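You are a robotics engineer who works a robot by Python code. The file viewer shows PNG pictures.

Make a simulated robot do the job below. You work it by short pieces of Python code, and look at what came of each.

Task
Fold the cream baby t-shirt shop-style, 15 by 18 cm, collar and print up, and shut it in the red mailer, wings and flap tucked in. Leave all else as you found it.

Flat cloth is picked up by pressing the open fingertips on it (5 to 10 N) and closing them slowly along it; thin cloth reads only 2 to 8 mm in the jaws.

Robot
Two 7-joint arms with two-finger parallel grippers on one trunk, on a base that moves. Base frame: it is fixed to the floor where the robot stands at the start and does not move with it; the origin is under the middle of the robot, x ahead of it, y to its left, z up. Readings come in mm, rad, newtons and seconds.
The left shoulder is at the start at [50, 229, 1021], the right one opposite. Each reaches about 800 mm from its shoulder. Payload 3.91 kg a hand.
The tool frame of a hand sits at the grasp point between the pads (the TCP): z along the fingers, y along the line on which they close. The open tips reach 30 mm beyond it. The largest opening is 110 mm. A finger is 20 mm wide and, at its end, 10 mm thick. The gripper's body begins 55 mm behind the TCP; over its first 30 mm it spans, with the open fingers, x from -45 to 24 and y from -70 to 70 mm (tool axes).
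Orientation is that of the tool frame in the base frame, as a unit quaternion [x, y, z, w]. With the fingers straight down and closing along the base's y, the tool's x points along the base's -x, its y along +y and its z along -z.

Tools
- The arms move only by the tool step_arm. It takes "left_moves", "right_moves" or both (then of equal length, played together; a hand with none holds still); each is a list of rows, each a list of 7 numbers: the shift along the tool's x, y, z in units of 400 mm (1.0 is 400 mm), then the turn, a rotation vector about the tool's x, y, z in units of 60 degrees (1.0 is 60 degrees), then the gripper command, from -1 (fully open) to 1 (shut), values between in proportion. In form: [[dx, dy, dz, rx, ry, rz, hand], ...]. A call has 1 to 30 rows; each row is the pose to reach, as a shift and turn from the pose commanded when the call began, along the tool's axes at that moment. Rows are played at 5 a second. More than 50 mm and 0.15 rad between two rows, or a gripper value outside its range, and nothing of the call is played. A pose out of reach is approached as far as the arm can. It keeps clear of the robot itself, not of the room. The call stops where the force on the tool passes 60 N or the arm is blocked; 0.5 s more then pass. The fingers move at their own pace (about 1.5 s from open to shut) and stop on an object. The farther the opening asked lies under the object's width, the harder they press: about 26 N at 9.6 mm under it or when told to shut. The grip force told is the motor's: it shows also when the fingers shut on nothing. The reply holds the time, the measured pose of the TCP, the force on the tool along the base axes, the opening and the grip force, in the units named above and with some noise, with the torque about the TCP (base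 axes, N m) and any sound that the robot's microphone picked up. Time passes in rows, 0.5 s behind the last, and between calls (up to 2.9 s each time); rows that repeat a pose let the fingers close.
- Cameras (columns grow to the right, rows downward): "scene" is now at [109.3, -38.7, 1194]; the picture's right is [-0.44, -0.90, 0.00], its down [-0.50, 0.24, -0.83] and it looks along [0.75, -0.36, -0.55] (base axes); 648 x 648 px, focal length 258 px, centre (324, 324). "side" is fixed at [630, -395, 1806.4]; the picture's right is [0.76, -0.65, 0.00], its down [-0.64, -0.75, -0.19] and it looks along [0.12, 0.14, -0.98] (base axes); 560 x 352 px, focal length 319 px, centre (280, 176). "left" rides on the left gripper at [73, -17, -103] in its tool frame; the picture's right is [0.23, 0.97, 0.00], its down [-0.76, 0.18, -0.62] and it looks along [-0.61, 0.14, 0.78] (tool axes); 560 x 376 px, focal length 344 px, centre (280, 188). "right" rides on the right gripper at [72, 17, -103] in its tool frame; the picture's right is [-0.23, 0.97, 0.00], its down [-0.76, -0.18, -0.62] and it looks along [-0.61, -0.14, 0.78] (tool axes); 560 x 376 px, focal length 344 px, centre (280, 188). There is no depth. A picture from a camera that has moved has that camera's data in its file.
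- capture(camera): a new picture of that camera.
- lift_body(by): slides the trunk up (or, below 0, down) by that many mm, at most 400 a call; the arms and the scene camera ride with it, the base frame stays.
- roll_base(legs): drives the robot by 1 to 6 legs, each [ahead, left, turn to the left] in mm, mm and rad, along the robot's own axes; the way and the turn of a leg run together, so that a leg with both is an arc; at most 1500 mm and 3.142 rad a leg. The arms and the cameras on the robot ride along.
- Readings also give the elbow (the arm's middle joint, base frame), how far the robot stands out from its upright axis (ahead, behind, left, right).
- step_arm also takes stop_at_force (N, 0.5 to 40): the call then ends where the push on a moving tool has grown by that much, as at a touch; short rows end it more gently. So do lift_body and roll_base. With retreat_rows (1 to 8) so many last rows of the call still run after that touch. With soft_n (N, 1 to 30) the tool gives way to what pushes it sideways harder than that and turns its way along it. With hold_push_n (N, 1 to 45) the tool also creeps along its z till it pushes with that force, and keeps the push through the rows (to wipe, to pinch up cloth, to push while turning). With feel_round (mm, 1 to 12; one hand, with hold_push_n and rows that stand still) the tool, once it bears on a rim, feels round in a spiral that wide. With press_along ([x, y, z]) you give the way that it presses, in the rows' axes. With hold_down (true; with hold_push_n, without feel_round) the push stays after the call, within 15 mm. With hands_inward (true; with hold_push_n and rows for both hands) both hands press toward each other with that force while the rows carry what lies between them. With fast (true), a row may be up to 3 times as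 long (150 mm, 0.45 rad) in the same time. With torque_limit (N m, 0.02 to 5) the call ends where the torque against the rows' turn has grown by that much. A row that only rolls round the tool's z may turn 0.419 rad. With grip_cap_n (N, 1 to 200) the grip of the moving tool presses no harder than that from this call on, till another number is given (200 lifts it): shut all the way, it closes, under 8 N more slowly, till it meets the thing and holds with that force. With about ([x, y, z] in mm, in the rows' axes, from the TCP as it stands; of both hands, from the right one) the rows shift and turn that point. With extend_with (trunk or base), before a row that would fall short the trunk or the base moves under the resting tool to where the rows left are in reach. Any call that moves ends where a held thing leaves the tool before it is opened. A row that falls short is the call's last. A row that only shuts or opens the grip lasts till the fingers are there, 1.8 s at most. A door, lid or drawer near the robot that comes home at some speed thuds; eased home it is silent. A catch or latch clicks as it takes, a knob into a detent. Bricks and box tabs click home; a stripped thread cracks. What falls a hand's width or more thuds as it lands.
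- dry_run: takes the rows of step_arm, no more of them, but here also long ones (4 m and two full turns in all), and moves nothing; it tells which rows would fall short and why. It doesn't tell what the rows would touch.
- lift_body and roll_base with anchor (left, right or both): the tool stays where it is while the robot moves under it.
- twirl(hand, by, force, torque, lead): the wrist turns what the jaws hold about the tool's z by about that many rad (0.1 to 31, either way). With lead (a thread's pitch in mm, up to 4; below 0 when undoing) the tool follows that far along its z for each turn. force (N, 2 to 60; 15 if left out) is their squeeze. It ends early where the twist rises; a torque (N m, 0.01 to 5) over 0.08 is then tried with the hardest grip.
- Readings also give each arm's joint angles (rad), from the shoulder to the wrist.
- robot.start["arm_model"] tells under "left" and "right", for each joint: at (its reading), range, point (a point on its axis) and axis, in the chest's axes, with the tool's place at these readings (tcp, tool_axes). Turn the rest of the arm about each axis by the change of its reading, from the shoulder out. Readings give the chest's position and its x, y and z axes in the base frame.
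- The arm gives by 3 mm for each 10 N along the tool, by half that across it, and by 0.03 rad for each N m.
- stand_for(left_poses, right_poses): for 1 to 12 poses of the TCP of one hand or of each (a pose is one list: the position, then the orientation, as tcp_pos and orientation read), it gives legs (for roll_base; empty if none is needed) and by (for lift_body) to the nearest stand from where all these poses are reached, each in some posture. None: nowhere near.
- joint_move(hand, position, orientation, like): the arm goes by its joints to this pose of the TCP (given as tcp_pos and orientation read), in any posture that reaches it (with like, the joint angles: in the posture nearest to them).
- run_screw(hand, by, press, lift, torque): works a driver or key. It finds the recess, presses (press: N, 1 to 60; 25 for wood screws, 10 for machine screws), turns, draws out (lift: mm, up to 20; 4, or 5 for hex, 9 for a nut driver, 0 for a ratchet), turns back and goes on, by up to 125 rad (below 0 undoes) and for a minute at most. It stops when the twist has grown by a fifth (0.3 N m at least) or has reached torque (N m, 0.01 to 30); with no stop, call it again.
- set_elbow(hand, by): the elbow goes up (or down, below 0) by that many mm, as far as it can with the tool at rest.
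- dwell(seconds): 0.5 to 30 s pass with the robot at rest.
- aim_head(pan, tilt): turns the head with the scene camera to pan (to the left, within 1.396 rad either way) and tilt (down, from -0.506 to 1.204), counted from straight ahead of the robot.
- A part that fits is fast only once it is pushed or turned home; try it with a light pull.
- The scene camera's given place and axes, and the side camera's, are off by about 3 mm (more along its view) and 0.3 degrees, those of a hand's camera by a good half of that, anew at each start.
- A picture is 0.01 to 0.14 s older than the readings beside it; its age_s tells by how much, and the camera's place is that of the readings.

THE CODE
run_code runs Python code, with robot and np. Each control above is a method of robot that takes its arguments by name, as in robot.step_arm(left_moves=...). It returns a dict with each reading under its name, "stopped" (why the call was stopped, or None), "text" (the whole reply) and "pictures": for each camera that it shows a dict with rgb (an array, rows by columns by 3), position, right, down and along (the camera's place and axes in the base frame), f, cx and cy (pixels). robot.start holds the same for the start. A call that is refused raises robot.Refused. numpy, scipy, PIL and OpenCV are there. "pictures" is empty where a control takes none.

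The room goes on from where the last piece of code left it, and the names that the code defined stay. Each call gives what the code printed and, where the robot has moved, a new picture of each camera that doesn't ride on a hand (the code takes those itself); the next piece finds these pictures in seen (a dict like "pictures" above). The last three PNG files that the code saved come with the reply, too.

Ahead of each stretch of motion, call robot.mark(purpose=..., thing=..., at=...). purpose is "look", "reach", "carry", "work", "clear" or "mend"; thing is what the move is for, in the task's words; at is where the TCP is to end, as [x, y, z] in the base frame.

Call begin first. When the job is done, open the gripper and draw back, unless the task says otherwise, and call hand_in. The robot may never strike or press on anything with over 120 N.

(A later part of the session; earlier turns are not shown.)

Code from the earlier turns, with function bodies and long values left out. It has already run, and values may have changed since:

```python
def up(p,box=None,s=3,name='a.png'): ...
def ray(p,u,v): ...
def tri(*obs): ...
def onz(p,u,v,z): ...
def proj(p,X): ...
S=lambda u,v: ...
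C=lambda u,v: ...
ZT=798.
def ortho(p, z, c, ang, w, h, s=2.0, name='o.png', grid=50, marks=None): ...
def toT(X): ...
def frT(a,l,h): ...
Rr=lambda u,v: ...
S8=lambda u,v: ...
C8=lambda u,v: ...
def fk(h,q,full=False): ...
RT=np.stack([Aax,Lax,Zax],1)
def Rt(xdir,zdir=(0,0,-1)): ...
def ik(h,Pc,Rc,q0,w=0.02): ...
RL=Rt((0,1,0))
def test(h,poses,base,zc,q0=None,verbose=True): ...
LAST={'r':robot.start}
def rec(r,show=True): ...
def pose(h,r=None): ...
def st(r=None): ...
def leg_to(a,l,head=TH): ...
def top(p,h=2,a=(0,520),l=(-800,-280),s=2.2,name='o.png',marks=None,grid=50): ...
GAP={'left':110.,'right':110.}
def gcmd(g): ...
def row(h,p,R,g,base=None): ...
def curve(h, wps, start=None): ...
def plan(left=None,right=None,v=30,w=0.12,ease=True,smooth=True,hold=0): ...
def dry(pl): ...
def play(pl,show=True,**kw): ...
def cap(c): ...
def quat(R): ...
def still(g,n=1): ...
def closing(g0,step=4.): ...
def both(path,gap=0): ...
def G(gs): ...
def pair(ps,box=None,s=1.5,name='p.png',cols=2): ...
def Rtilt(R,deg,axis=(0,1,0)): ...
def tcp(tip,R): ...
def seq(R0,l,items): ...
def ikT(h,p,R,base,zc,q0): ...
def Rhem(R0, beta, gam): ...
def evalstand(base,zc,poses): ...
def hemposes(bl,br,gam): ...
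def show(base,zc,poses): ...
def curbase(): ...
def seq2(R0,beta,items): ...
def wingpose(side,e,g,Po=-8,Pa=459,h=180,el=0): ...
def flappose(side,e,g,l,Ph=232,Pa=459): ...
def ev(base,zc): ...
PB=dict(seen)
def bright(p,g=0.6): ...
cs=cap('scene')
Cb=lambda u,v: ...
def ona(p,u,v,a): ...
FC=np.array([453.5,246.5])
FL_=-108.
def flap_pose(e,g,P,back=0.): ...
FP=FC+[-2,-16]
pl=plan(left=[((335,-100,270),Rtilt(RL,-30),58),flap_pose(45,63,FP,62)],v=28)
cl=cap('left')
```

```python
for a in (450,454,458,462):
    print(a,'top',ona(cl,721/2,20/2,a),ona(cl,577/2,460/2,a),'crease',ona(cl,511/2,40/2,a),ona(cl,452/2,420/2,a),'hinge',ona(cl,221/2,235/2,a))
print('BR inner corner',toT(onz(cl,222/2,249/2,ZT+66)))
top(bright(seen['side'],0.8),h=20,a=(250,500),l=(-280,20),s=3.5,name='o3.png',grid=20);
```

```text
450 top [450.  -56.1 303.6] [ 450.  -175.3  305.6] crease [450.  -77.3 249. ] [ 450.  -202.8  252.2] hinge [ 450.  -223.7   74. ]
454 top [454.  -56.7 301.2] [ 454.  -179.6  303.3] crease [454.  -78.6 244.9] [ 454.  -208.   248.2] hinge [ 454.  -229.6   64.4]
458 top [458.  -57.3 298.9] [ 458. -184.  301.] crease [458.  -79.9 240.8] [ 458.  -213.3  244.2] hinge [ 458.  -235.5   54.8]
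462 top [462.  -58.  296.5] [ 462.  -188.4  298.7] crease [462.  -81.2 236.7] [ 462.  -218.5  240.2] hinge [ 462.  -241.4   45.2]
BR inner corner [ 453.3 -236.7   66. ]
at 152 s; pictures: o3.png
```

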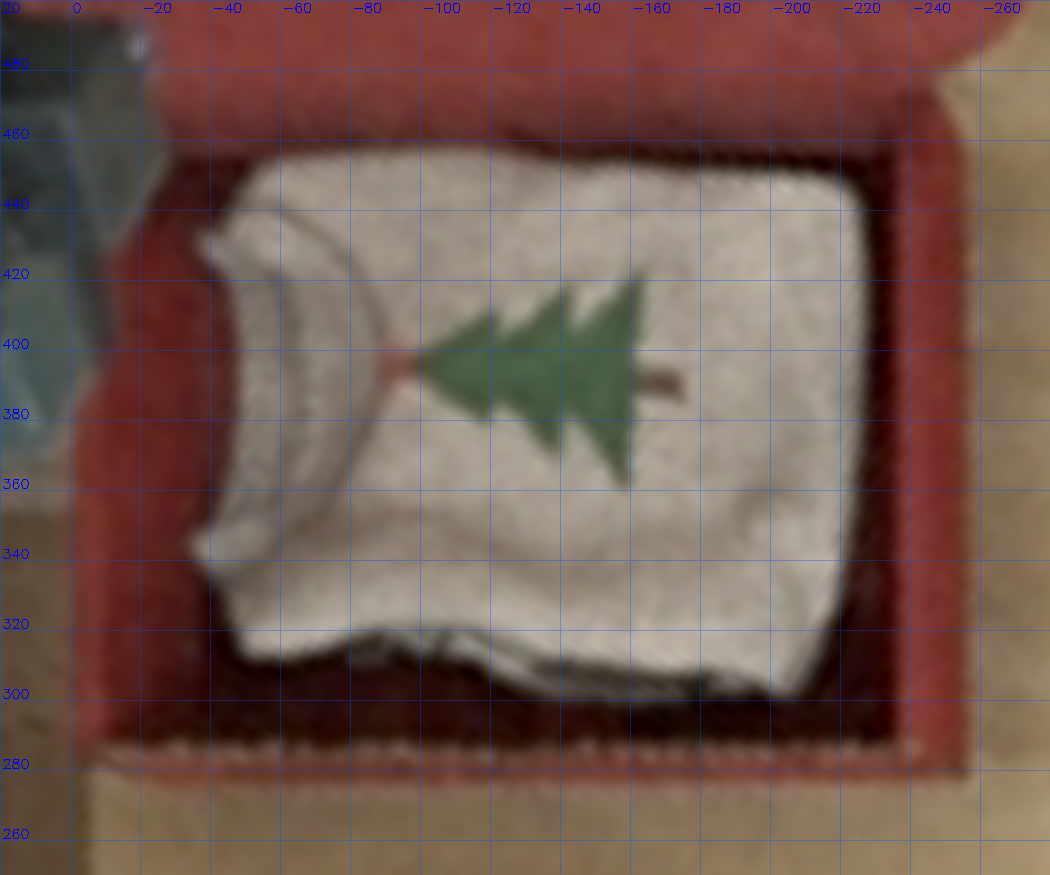

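```python
FC=np.array([454.5,245.5]);FP=FC+[-2,-16]
play(plan(left=[flap_pose(45,63,FP)],v=16),stop_at_force=4)
def flap_state(phi):
    e=np.interp(phi,[0,45,90,125],[45,11,-7,-27]);ph=np.radians(phi);er=np.radians(e)
    Q=FC+56*np.array([-np.sin(ph),np.cos(ph)])+3*np.array([np.cos(ph),np.sin(ph)])
    P=FP-[10*np.sin(-er) if e<0 else 0,0]
    g=(Q-P)@np.array([np.sin(er),np.cos(er)]);s=(Q-P)@np.array([np.cos(er),-np.sin(er)])
    return e,g,P,s
for ph in (0,15,30,45,60,75,90,105,120,125): print(ph,np.round(flap_state(ph)[:2],1),round(flap_state(ph)[3],1))
if LAST['r']['stopped'] is None:
    robot.mark(purpose='work',thing='mailer flap',at=frT(*flap_pose(*flap_state(120)[:3])[0]).tolist())
    pl={'left':[flap_pose(45,59,FP)]+[flap_pose(*flap_state(ph)[:3]) for ph in (0,4,9,15,22,29,36,43,50,57,64,70)]}
    r=dry(pl);play(pl)
    cl=cap('left');up(cl,None,2,'l.png');up(cap('scene'),(200,100,400,340),4.5,'c.png')
    print(LAST['r']['left_moment'])
```

```text
t 154.7 stopped None | chest [-291.  -244.1  289.1] base [220.4, -128.3, -0.205]
  left [ 454.  -107.5  272. ] x [0.0, 1.0, -0.01] z [0.71, -0.01, -0.71] F [ 0.5  0.  -0.3] gap 63.1 grip 0.1 q [1.72, 0.22, -1.43, 0.77, 1.13, -1.13, -0.96]
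  right [ 183.9 -479.5  145.2] x [0.49, 0.13, 0.86] z [0.83, 0.22, -0.51] F [-1.7 -1.3  0.1] gap 59.3 grip 0.1 q [1.79, 1.3, -2.01, 2.34, 0.44, -0.8, -1.82]
  >> left joints allow a turn about the tool's z of: [2.094, -4.014]
  >> stops so far: 1
0 [45.  54.4] -47.4
15 [33.7 53.7] -47.3
30 [22.3 52.2] -46.7
45 [11.  49.9] -45.8
60 [ 5.  42.5] -48.9
75 [-1.  34.3] -50.6
90 [-7.  25.3] -50.1
105 [-15.6  17.7] -47.2
120 [-24.1   9.4] -43.9
125 [-27.    6.5] -42.8
dry: 13 rows; every row is in reach
t 157.7 stopped None | chest [-291.6 -244.2  288.9] base [220.4, -128.3, -0.205]
  left [ 420.2 -107.8  253.5] x [0.0, 1.0, -0.0] z [1.0, -0.0, -0.01] F [-1.2  1.   5.9] gap 37.6 grip 2.7 q [1.51, 0.52, -1.58, 1.45, -0.07, -0.93, 0.05]
  right [ 183.3 -479.6  145.3] x [0.49, 0.13, 0.86] z [0.83, 0.22, -0.51] F [-1.8 -0.7  0. ] gap 59.3 grip 0.0 q [1.79, 1.3, -2.01, 2.34, 0.44, -0.8, -1.82]
  >> left joints allow a turn about the tool's z of: [3.84, -4.363]
  >> stops so far: 1
[0.01, -0.01, 0.03]
at 158 s; pictures: scene, side, l.png, c.png
```

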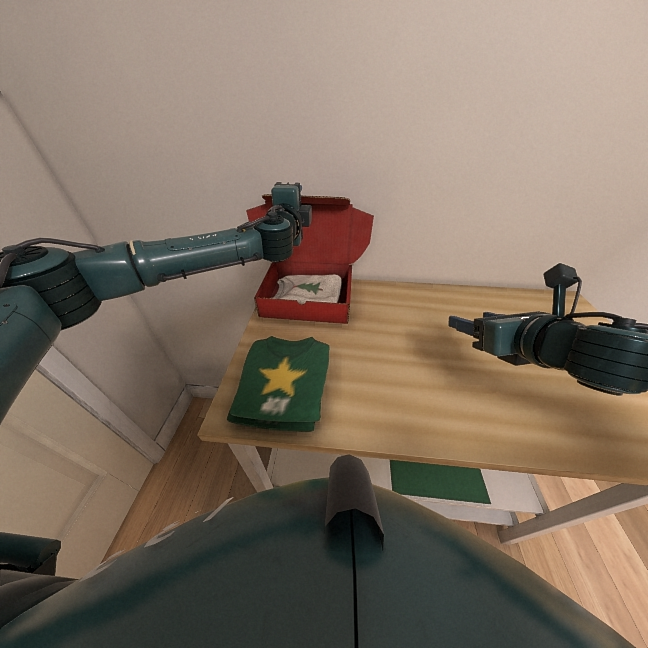

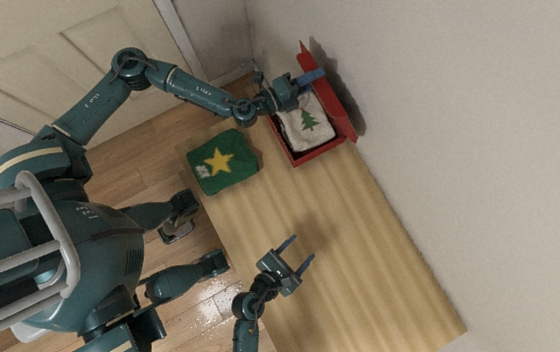

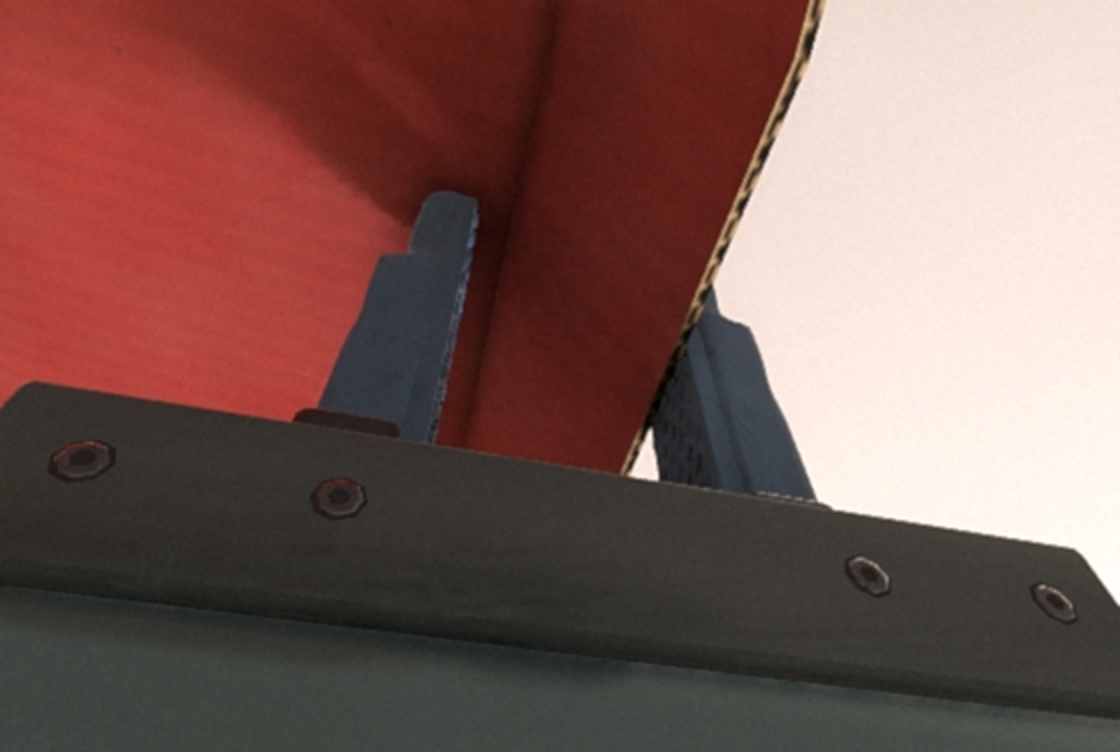

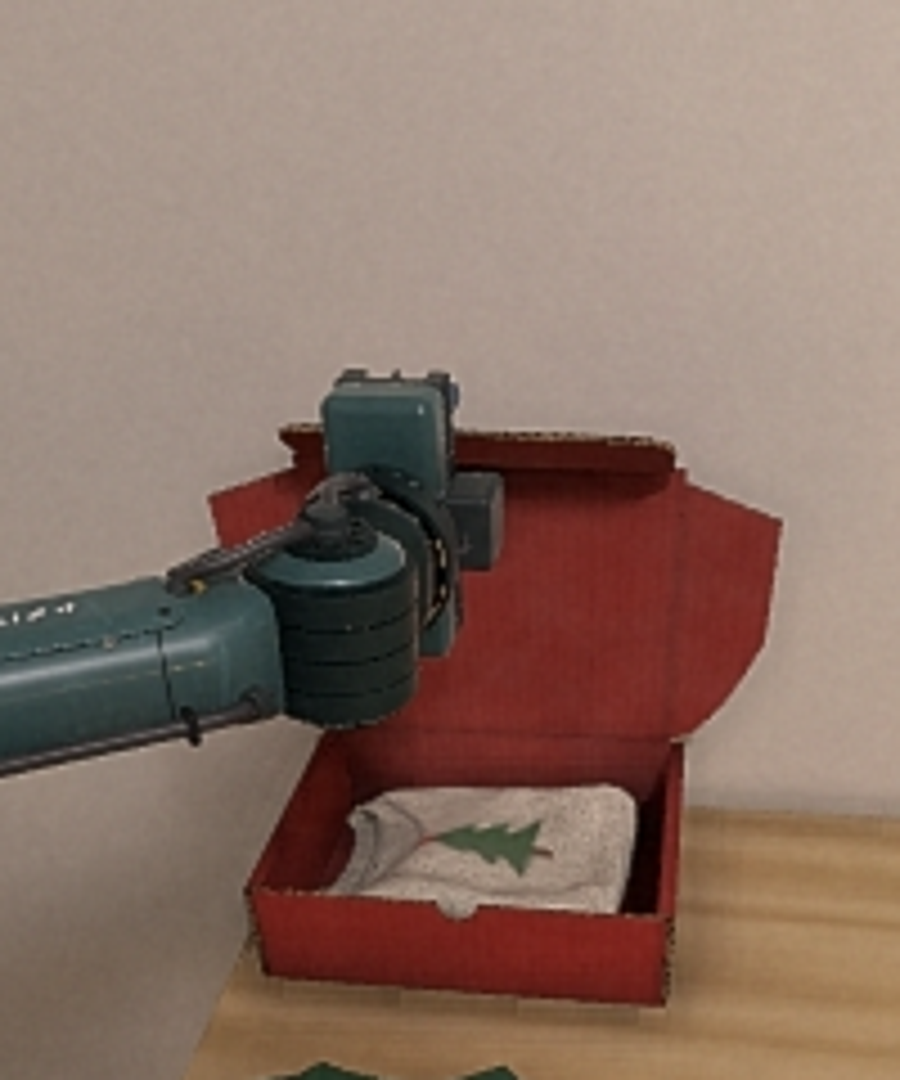

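```python
cs,sd=seen['scene'],seen['side']
top(bright(sd,0.8),h=63,a=(250,560),l=(-320,40),s=3,name='o3.png',grid=20)
up(sd,(250,30,380,180),8,'b.png')
Cc=lambda u,v:(cs,200+u/4.5,100+v/4.5)
for k,(u,v) in {'FL':(247,888),'FR':(674,916),'BR':(684,742),'BL':(325,731)}.items(): print(k,toT(onz(*Cc(u,v),ZT+63)))
for k,(u,v) in {'FLb':(266,975),'FRb':(665,1004)}.items(): print(k,toT(onz(*Cc(u,v),ZT+0)))
for a in (448,452,456,460): print(a,'crease',ona(cl,549/2,40/2,a),ona(cl,471/2,420/2,a))
for a in (396,400,404,408): print(a,'edge',ona(cl,806/2,20/2,a),ona(cl,627/2,460/2,a))
print(pose('left')[0]+30*pose('left')[1][:,2])
```

```text
FL [311.2 -15.3  63. ]
FR [ 309.9 -248.6   63. ]
BR [ 491.7 -250.1   63. ]
BL [482.2 -15.8  63. ]
FLb [310.8 -15.    0. ]
FRb [ 309.1 -247.8    0. ]
448 crease [448.  -63.5 240.7] [ 448.  -155.8  240.8]
452 crease [452.  -64.3 240.8] [ 452.  -159.5  240.9]
456 crease [456.  -65.2 240.8] [ 456.  -163.2  241. ]
460 crease [460.  -66.1 240.9] [ 460.  -166.9  241.1]
396 edge [396. -44. 265.] [ 396.  -110.2  265.6]
400 edge [400.  -44.4 266.4] [ 400. -114.  267.]
404 edge [404.  -44.9 267.7] [ 404.  -117.8  268.4]
408 edge [408.  -45.4 269.1] [ 408.  -121.7  269.8]
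[ 450.2 -107.9  253.1]
at 158 s; pictures: o3.png, b.png
```

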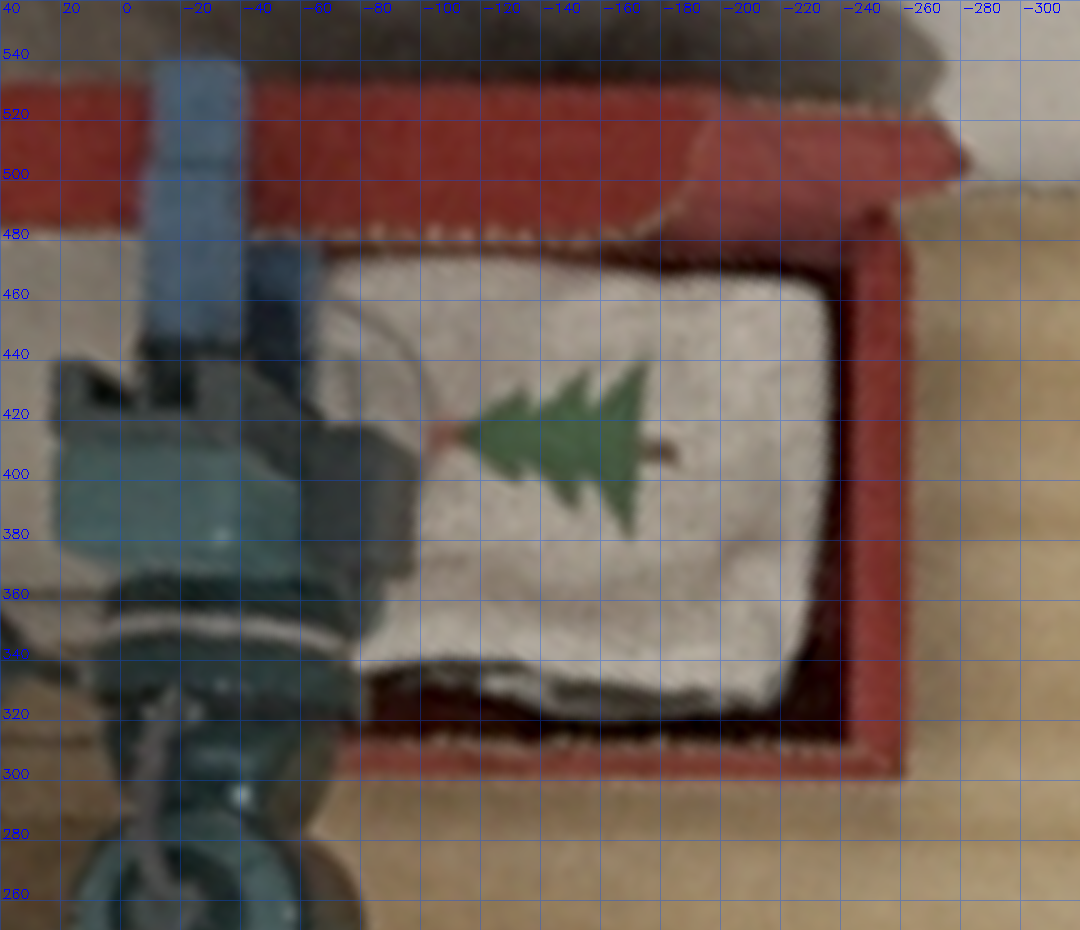

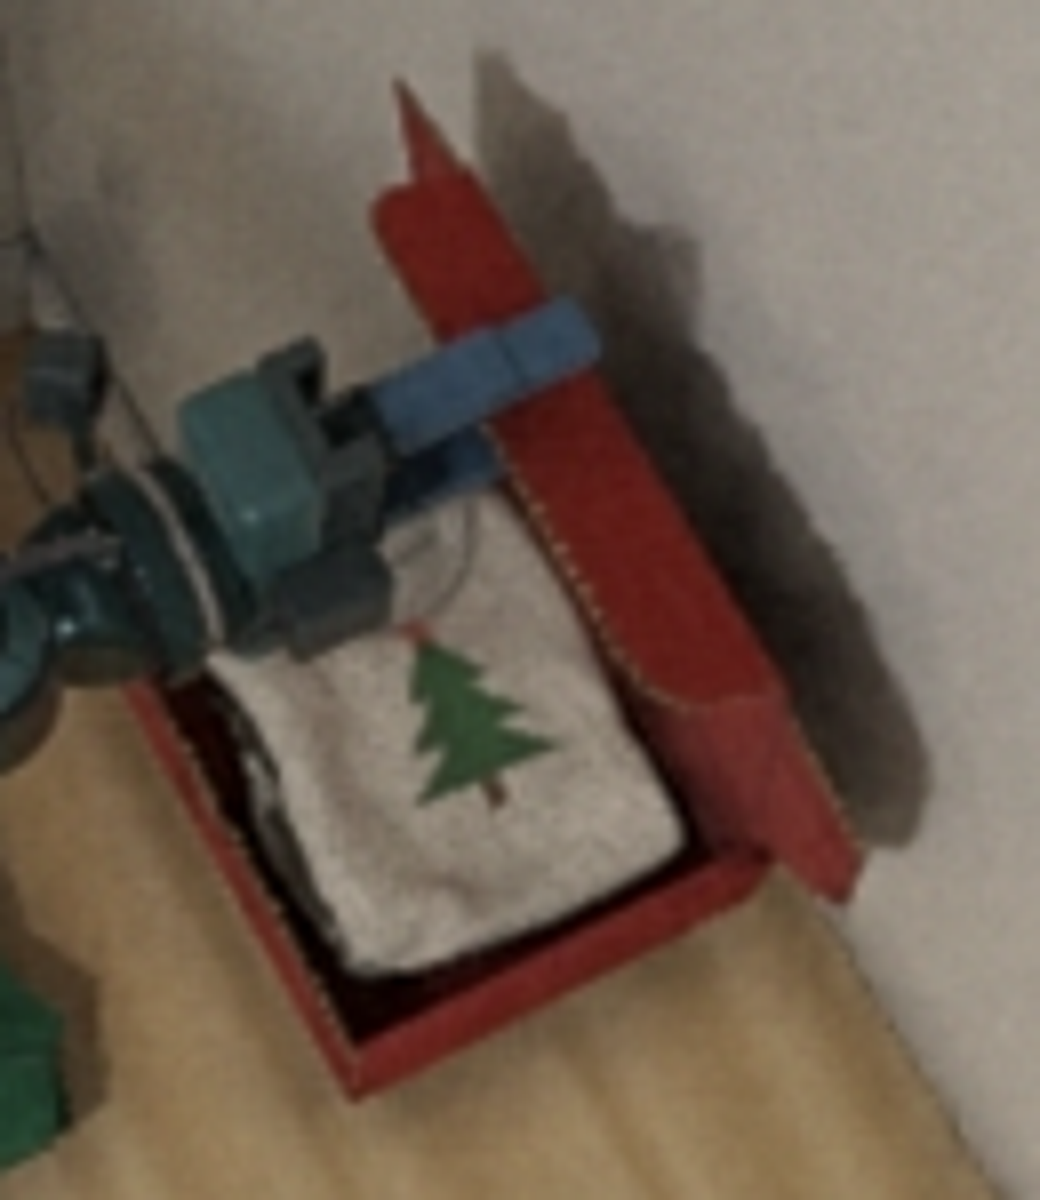

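```python
RRw=Rt((0,0,1),(1,0,-1))
robot.mark(purpose='reach',thing='red mailer right wall',at=frT(*tcp((378,-245,53),RRw)).tolist())
pl=plan(right=[((270,-330,150),Rt((0,0,1),(1,0.1,-0.85)),40),(tcp((352,-246,88),RRw),RRw,28)],v=26);r=dry(pl)
if 'every row is in reach' in r['text']:
    play(pl)
    cr=cap('right');up(cr,None,2,'r.png');top(cr,h=68,a=(280,520),l=(-320,-160),s=4.5,name='o1.png',grid=10)
```

```text
dry: 14 rows; every row is in reach
t 160.8 stopped None | chest [-291.3 -244.2  289.9] base [220.4, -128.3, -0.205]
  left [ 420.6 -107.9  252.8] x [0.0, 1.0, -0.0] z [1.0, -0.0, -0.01] F [-0.8  0.8  4.9] gap 37.6 grip 2.5 q [1.5, 0.52, -1.58, 1.45, -0.07, -0.93, 0.05]
  right [ 331.3 -246.1  109.5] x [0.71, 0.0, 0.71] z [0.71, 0.0, -0.71] F [-1.5 -0.7  0. ] gap 29.3 grip 0.1 q [1.65, 0.18, -1.84, 1.39, 0.89, -1.13, -1.68]
  >> right joints allow a turn about the tool's z of: [5.76, -1.571]
  >> stops so far: 1
at 161 s; pictures: scene, side, r.png, o1.png
```

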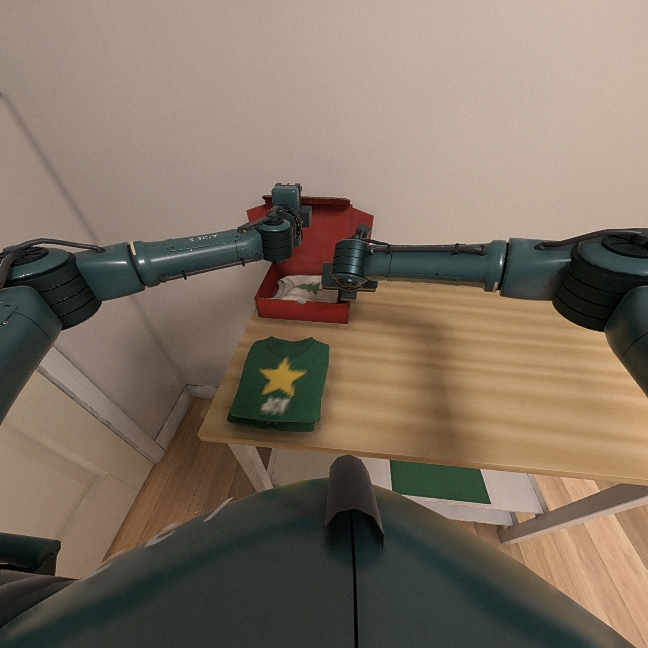

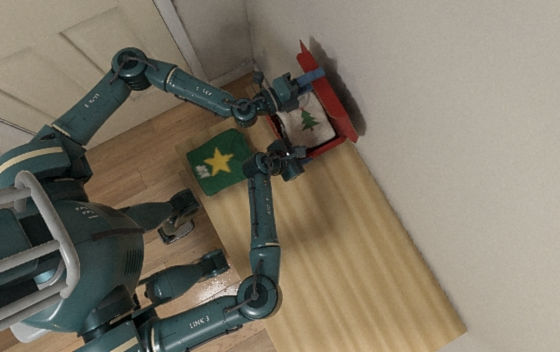

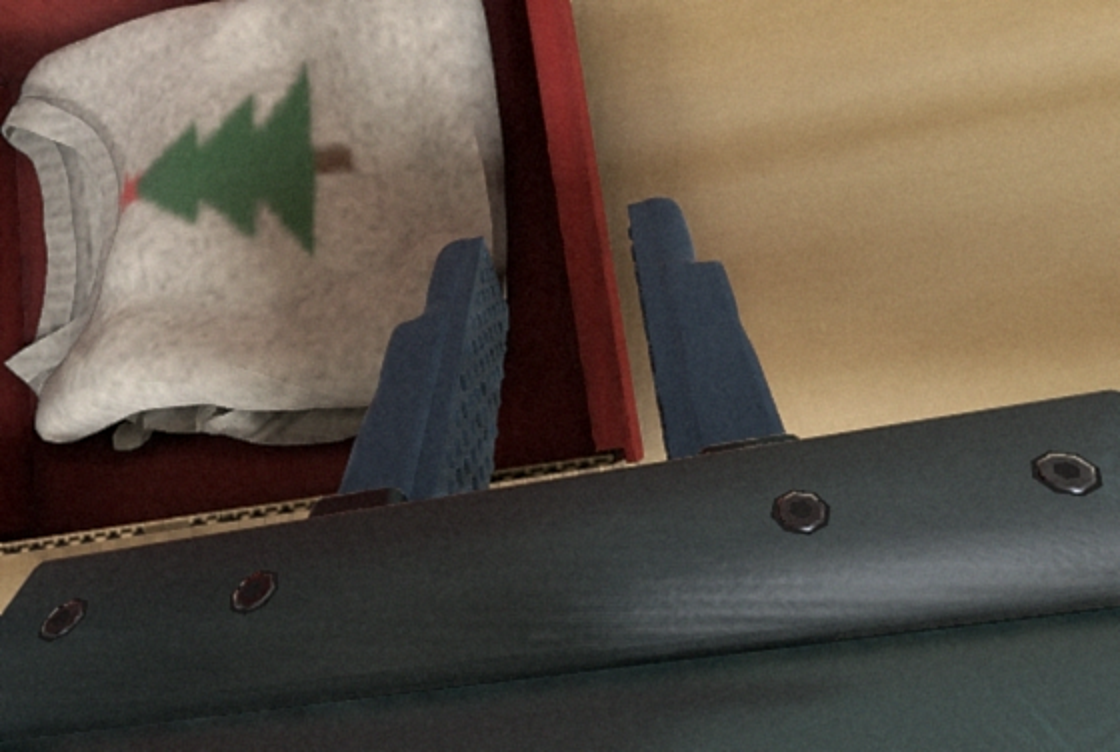

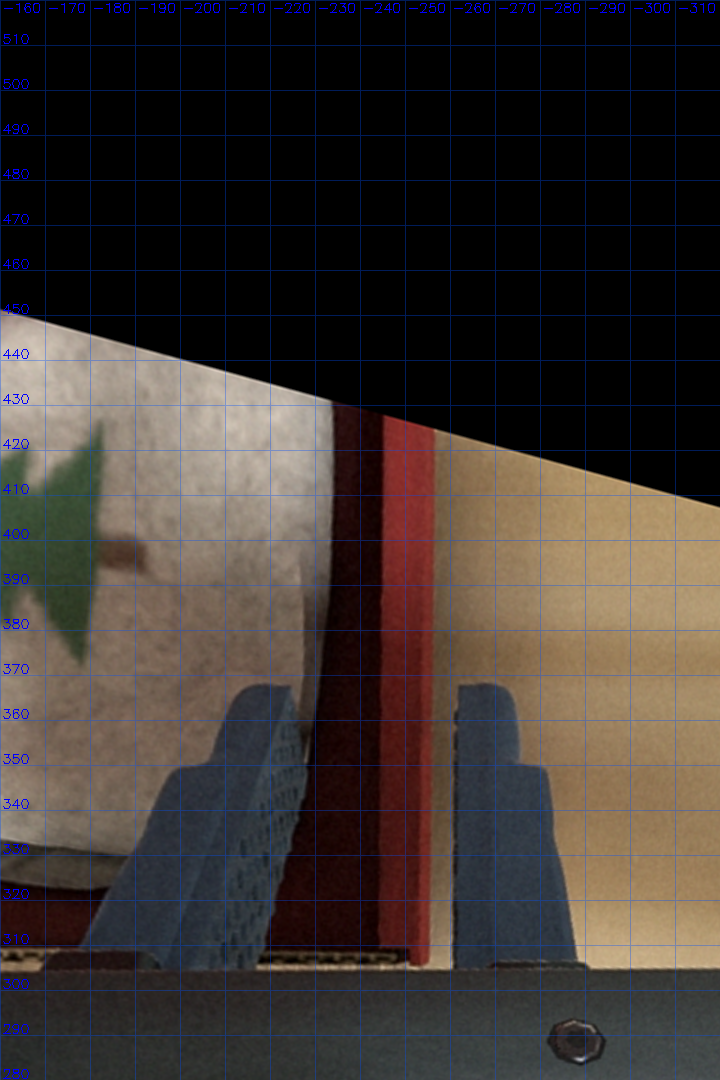

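```python
play(plan(right=[(tcp((376,-248.5,52),RRw),RRw,24)],v=14),show=False)
rec(robot.step_arm(right_moves=G([0,0]),grip_cap_n=18));GAP['right']=0.
cr=cap('right');up(cr,None,1.6,'r.png')
```

```text
t 163.8 stopped None | chest [-291.2 -244.3  289.9] base [220.4, -128.3, -0.205]
  left [ 420.7 -107.9  252.5] x [0.0, 1.0, -0.0] z [1.0, -0.0, -0.01] F [-0.5  0.9  4.8] gap 37.6 grip 2.5 q [1.5, 0.52, -1.58, 1.45, -0.07, -0.93, 0.05]
  right [ 355.  -249.1   73.4] x [0.71, -0.0, 0.71] z [0.71, -0.01, -0.71] F [ 0.3 -1.9  1.2] gap 9.1 grip 16.9 q [1.57, 0.14, -1.86, 1.24, 0.85, -1.05, -1.71]
  >> right joints allow a turn about the tool's z of: [5.76, -1.571]
  >> stops so far: 1
at 164 s; pictures: scene, side, r.png
```

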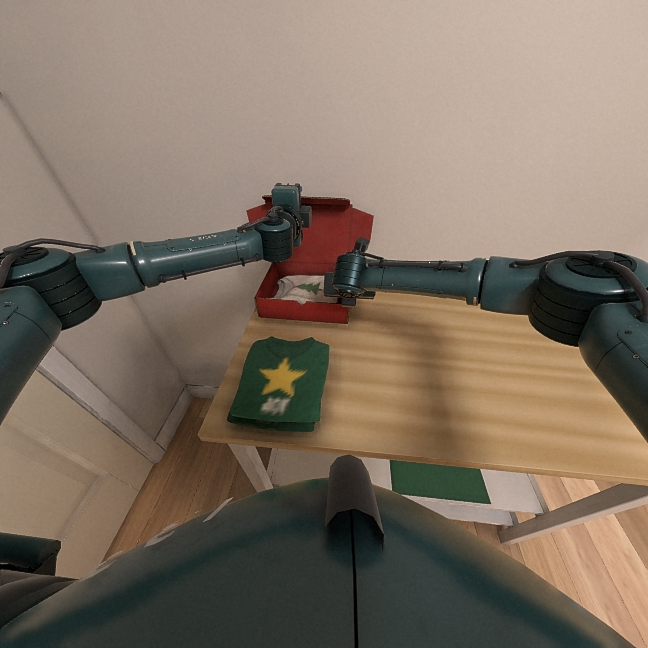

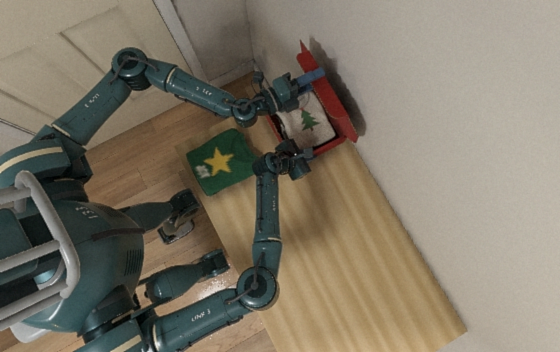

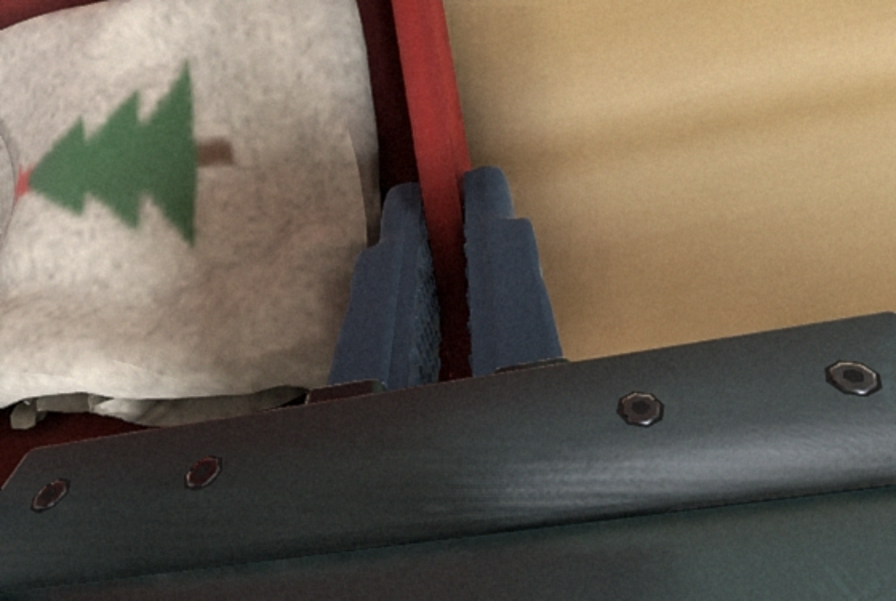

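```python
FC=np.array([452.5,245.5]);FP=FC+[-1.5,-20]
def flap_state(phi):
    e=np.interp(phi,[0,45,72,90,125],[45,11,0,-7,-26]);ph=np.radians(phi);er=np.radians(e)
    Q=FC+56*np.array([-np.sin(ph),np.cos(ph)])+3*np.array([np.cos(ph),np.sin(ph)])
    P=FP-[10*np.sin(-er) if e<0 else 0,0]
    return e,(Q-P)@np.array([np.sin(er),np.cos(er)]),P,(Q-P)@np.array([np.cos(er),-np.sin(er)])
pL,RL0=pose('left');pR,RR0=pose('right')
L=[];Rr_=[]
tgt=flap_pose(*flap_state(76)[:3]);print(tgt[0],tgt[2],pL)
for k in range(1,7):
    u=k/6;L.append((pL+(tgt[0]-pL)*u,tgt[1],37.6));Rr_.append((pR+[-30*u,0,0],RR0,0))
for ph in (82,88,94,100,106,112,117,122):
    L.append(flap_pose(*flap_state(ph)[:3]));Rr_.append(Rr_[-1])
print([round(x[2],1) for x in L])
pl={'left':L,'right':Rr_};r=dry(pl)
if 'every row is in reach' in r['text']:
    robot.mark(purpose='work',thing='mailer flap',at=frT(*L[-1][0]).tolist())
    play(pl,stop_at_force=12)
    cl=cap('left');up(cl,None,2,'l.png');up(cap('side'),(240,30,380,180),7,'b.png')
```

```text
[ 420.2 -108.   243.6] 37.85231988881352 [ 420.7 -107.9  252.5]
[37.6, 37.6, 37.6, 37.6, 37.6, 37.6, np.float64(34.3), np.float64(30.6), np.float64(27.3), np.float64(24.1), np.float64(20.8), np.float64(17.4), np.float64(14.4), np.float64(11.4)]
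dry: 14 rows; every row is in reach
t 167.0 stopped None | chest [-291.4 -244.3  289.6] base [220.4, -128.3, -0.205]
  left [ 417.3 -108.8  221.3] x [0.0, 1.0, 0.0] z [0.91, -0.0, 0.42] F [-0.7 -0.2  8.9] gap 12.5 grip 4.2 q [1.29, 0.43, -1.59, 1.25, -0.88, -1.04, 0.56]
  right [ 325.2 -248.6   73.1] x [0.7, -0.01, 0.71] z [0.71, -0.01, -0.7] F [ 0.9 -0.6  0.1] gap 9.5 grip 18.0 q [1.6, 0.17, -1.89, 1.39, 0.82, -1.11, -1.6]
  >> left joints allow a turn about the tool's z of: [4.014, -2.618]
  >> right joints allow a turn about the tool's z of: [4.363, -1.396]
  >> stops so far: 1
at 167 s; pictures: scene, side, l.png, b.png
```

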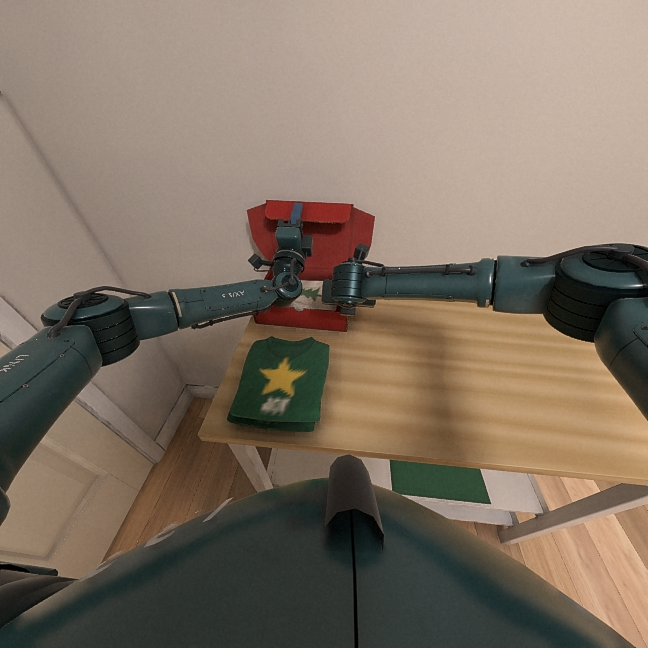

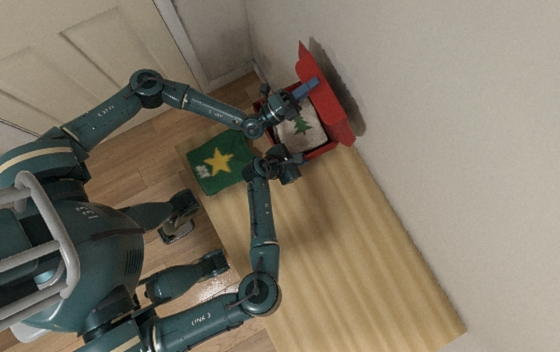

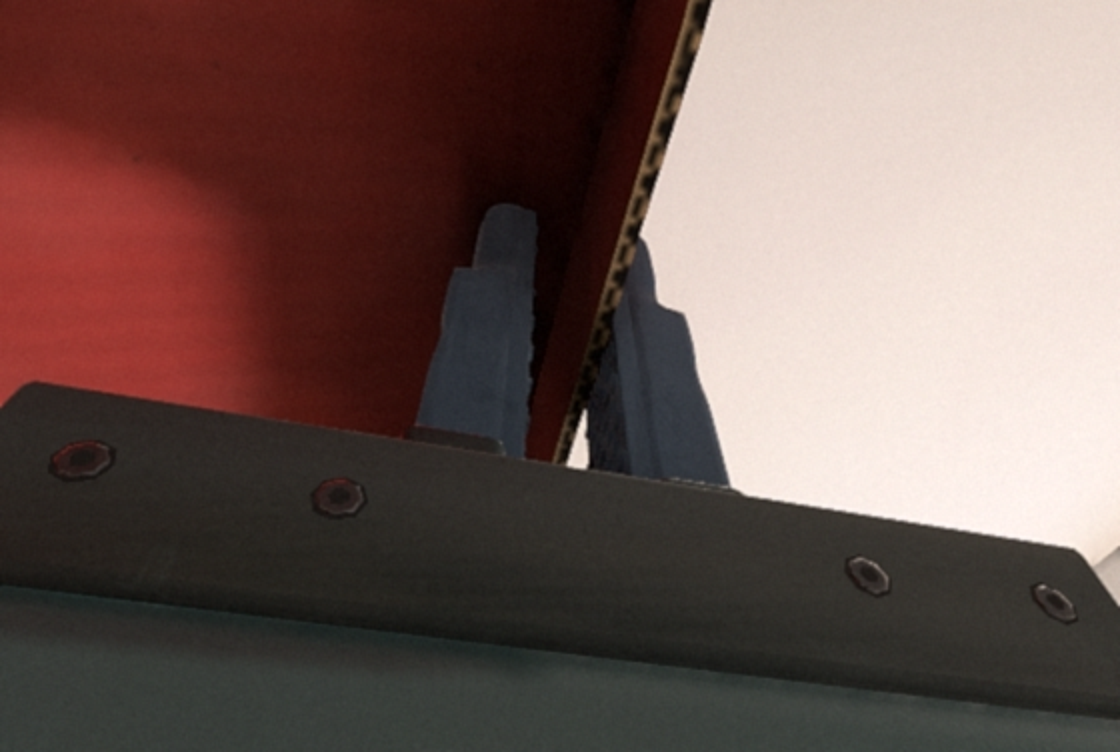

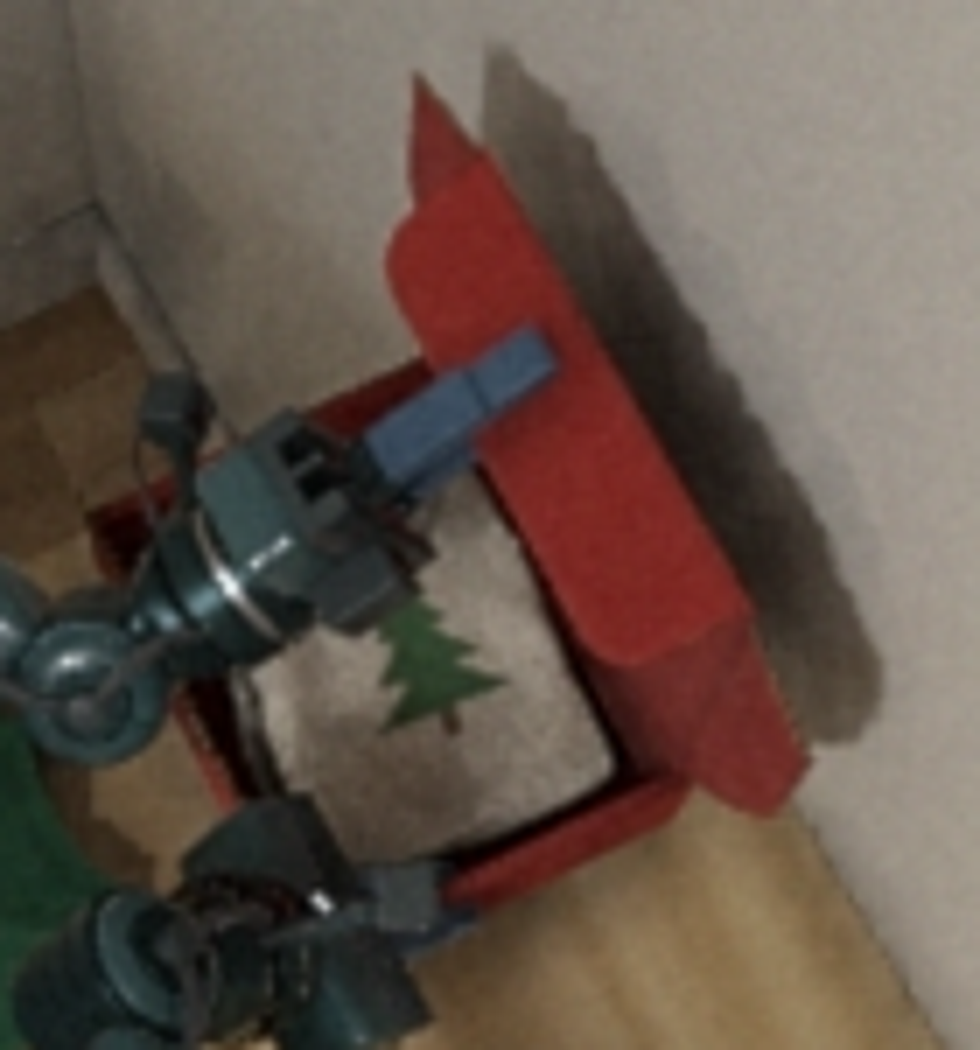

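```python
robot.mark(purpose='clear',thing='mailer flap',at=frT(350,-108,240).tolist())
P=np.array([446.,224.])
pl={'left':[flap_pose(-23,20,P),flap_pose(-21,30,P),flap_pose(-18,42,P+[-2,0]),flap_pose(-15,54,P+[-5,-1]),flap_pose(-12,66,P+[-10,-2]),flap_pose(-9,76,P+[-20,-4]),flap_pose(-6,80,P+[-38,-8]),flap_pose(-3,80,P+[-58,-14]),flap_pose(0,80,P+[-72,-20])]}
r=dry(pl);play(pl)
cl=cap('left');up(cl,None,2,'l.png');up(cap('side'),(240,30,380,180),7,'b.png');up(cap('scene'),(220,150,400,340),5.5,'c.png')
```

```text
dry: 9 rows; every row is in reach
t 169.3 stopped None | chest [-291.  -244.1  288.8] base [220.4, -128.3, -0.205]
  left [ 344.9 -107.6  238.3] x [-0.0, 1.0, 0.0] z [1.0, 0.0, -0.01] F [ 0.3 -0.  -0.2] gap 79.8 grip 0.3 q [1.42, 0.65, -1.54, 1.8, -0.13, -1.15, 0.02]
  right [ 325.1 -248.6   73.1] x [0.7, 0.0, 0.71] z [0.71, -0.0, -0.7] F [-1.2 -1.2  0. ] gap 9.1 grip 17.3 q [1.61, 0.18, -1.89, 1.4, 0.82, -1.11, -1.61]
  >> left joints allow a turn about the tool's z of: [3.84, -4.538]
  >> stops so far: 1
at 169 s; pictures: scene, side, l.png, b.png, c.png
```

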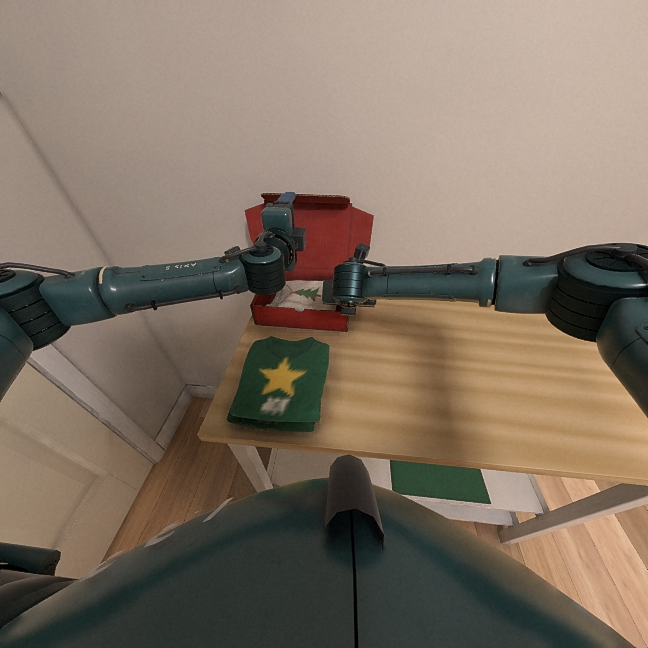

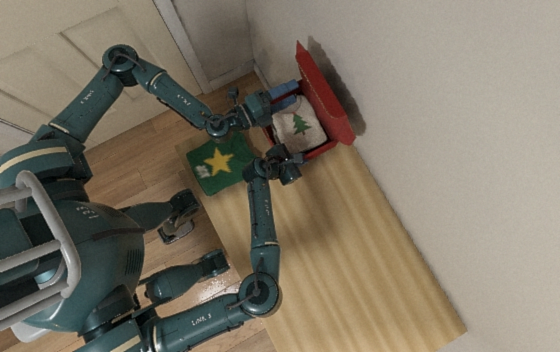

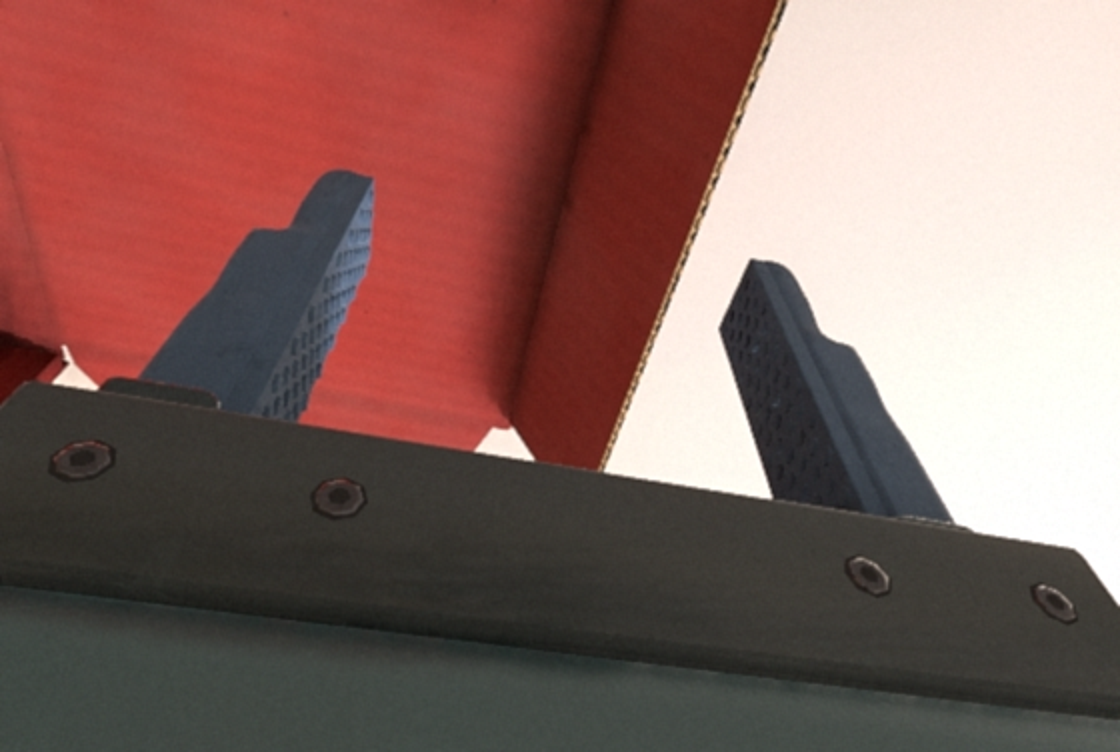

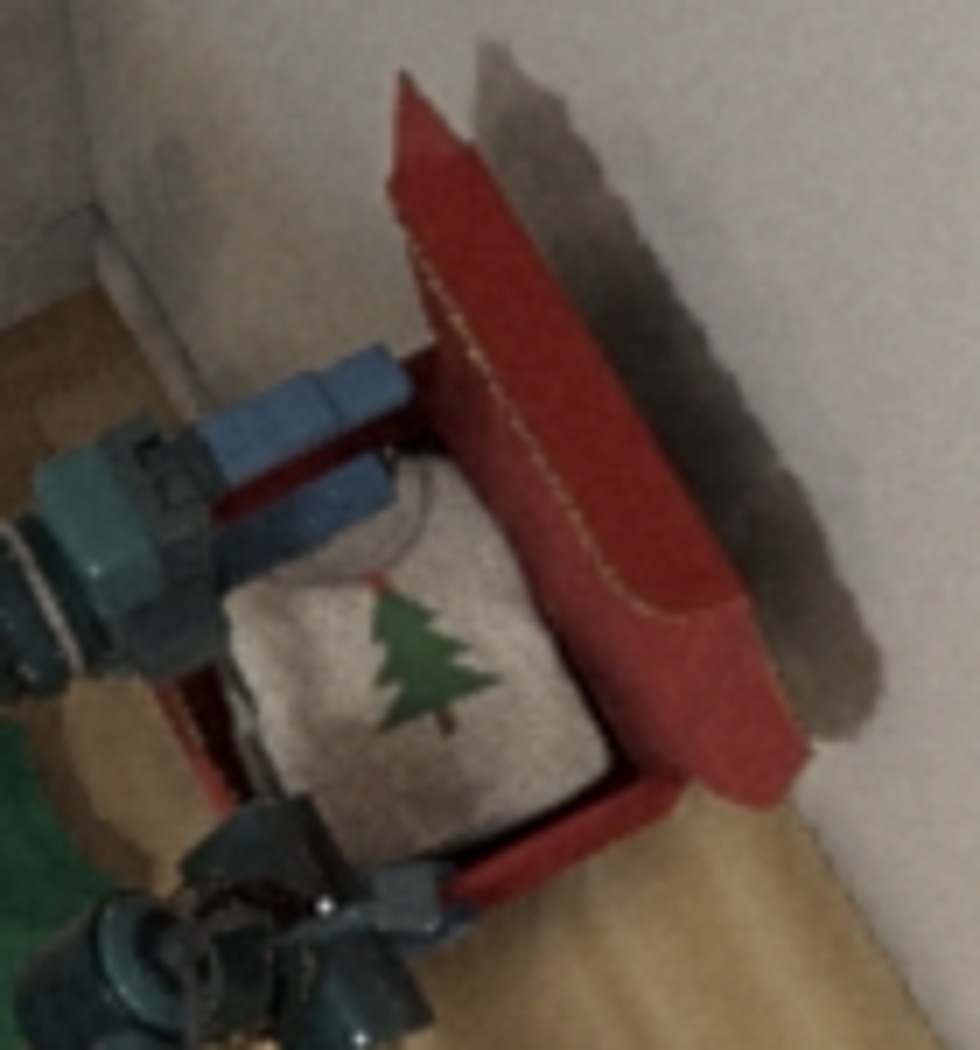

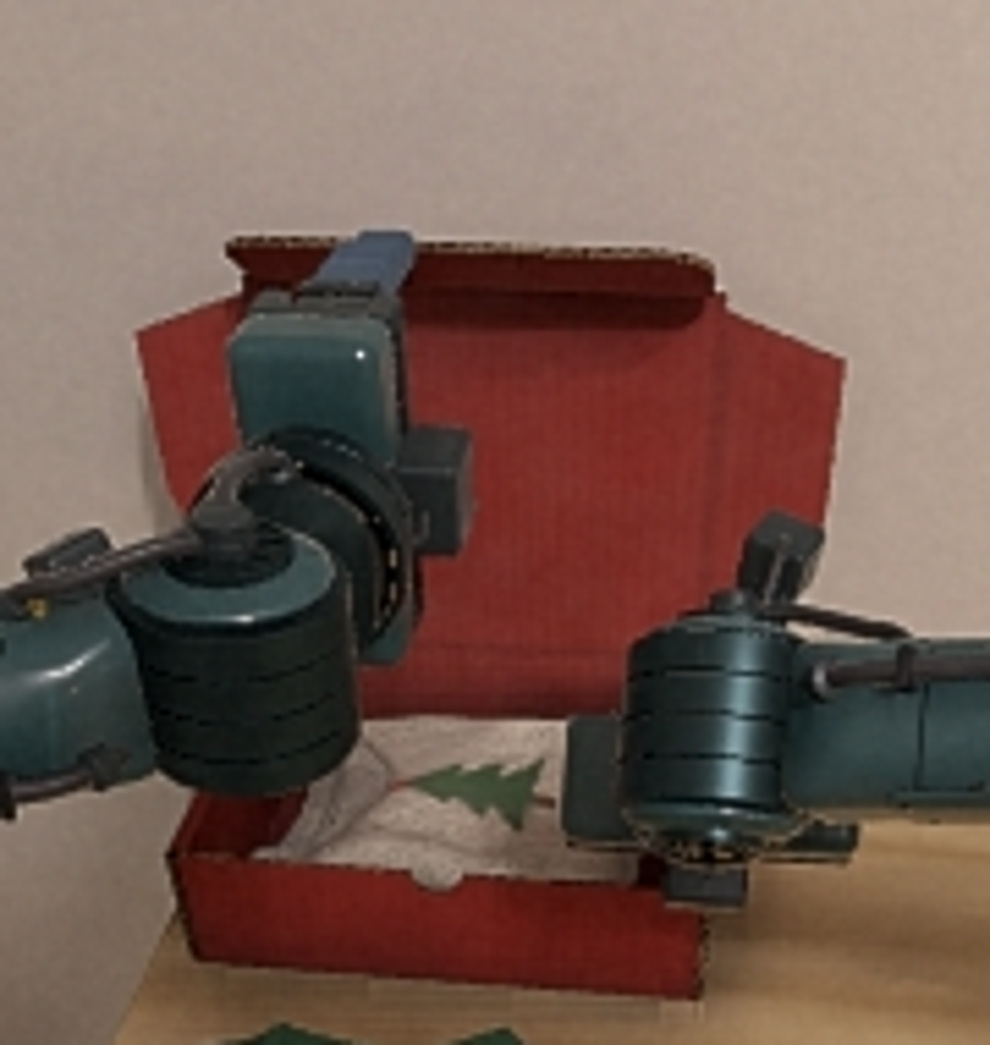

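```python
print('crease',ona(cl,606/2,20/2,453),ona(cl,514/2,415/2,453))
for a in (398,402,406,410): print(a,'edge',ona(cl,772/2,20/2,a),ona(cl,601/2,460/2,a))
cs,sd=seen['scene'],seen['side']
S7=lambda u,v:(sd,240+u/7,30+v/7);C5=lambda u,v:(cs,220+u/5.5,150+v/5.5)
for k,v in {'wingL tip':(S7(403,68),C5(135,331)),'wingR tip':(S7(814,748),C5(847,360)),'lidR':(S7(750,598),C5(725,293))}.items():
    x,e=tri(*v);print(k,toT(x),e)
print(toT(onz(*C5(194,962),ZT)),toT(onz(*C5(699,999),ZT)))
```

```text
crease [453.  -71.5 242.1] [ 453.  -221.4  244.1]
398 edge [398.  -54.2 270.3] [ 398.  -185.3  269.3]
402 edge [402.  -54.7 271.5] [ 402.  -189.2  270.5]
406 edge [406.  -55.2 272.8] [ 406.  -193.   271.7]
410 edge [410.  -55.7 274. ] [ 410.  -196.8  272.9]
wingL tip [462.9  26.1 216. ] [2.1, 2.1]
wingR tip [ 460.4 -292.3  216.4] [0.2, 0.2]
lidR [ 459.5 -237.1  242.8] [0.0, 0.0]
[278.7 -14.6   0. ] [ 277.7 -247.2    0. ]
at 169 s; pictures: none, as the robot has not moved
```

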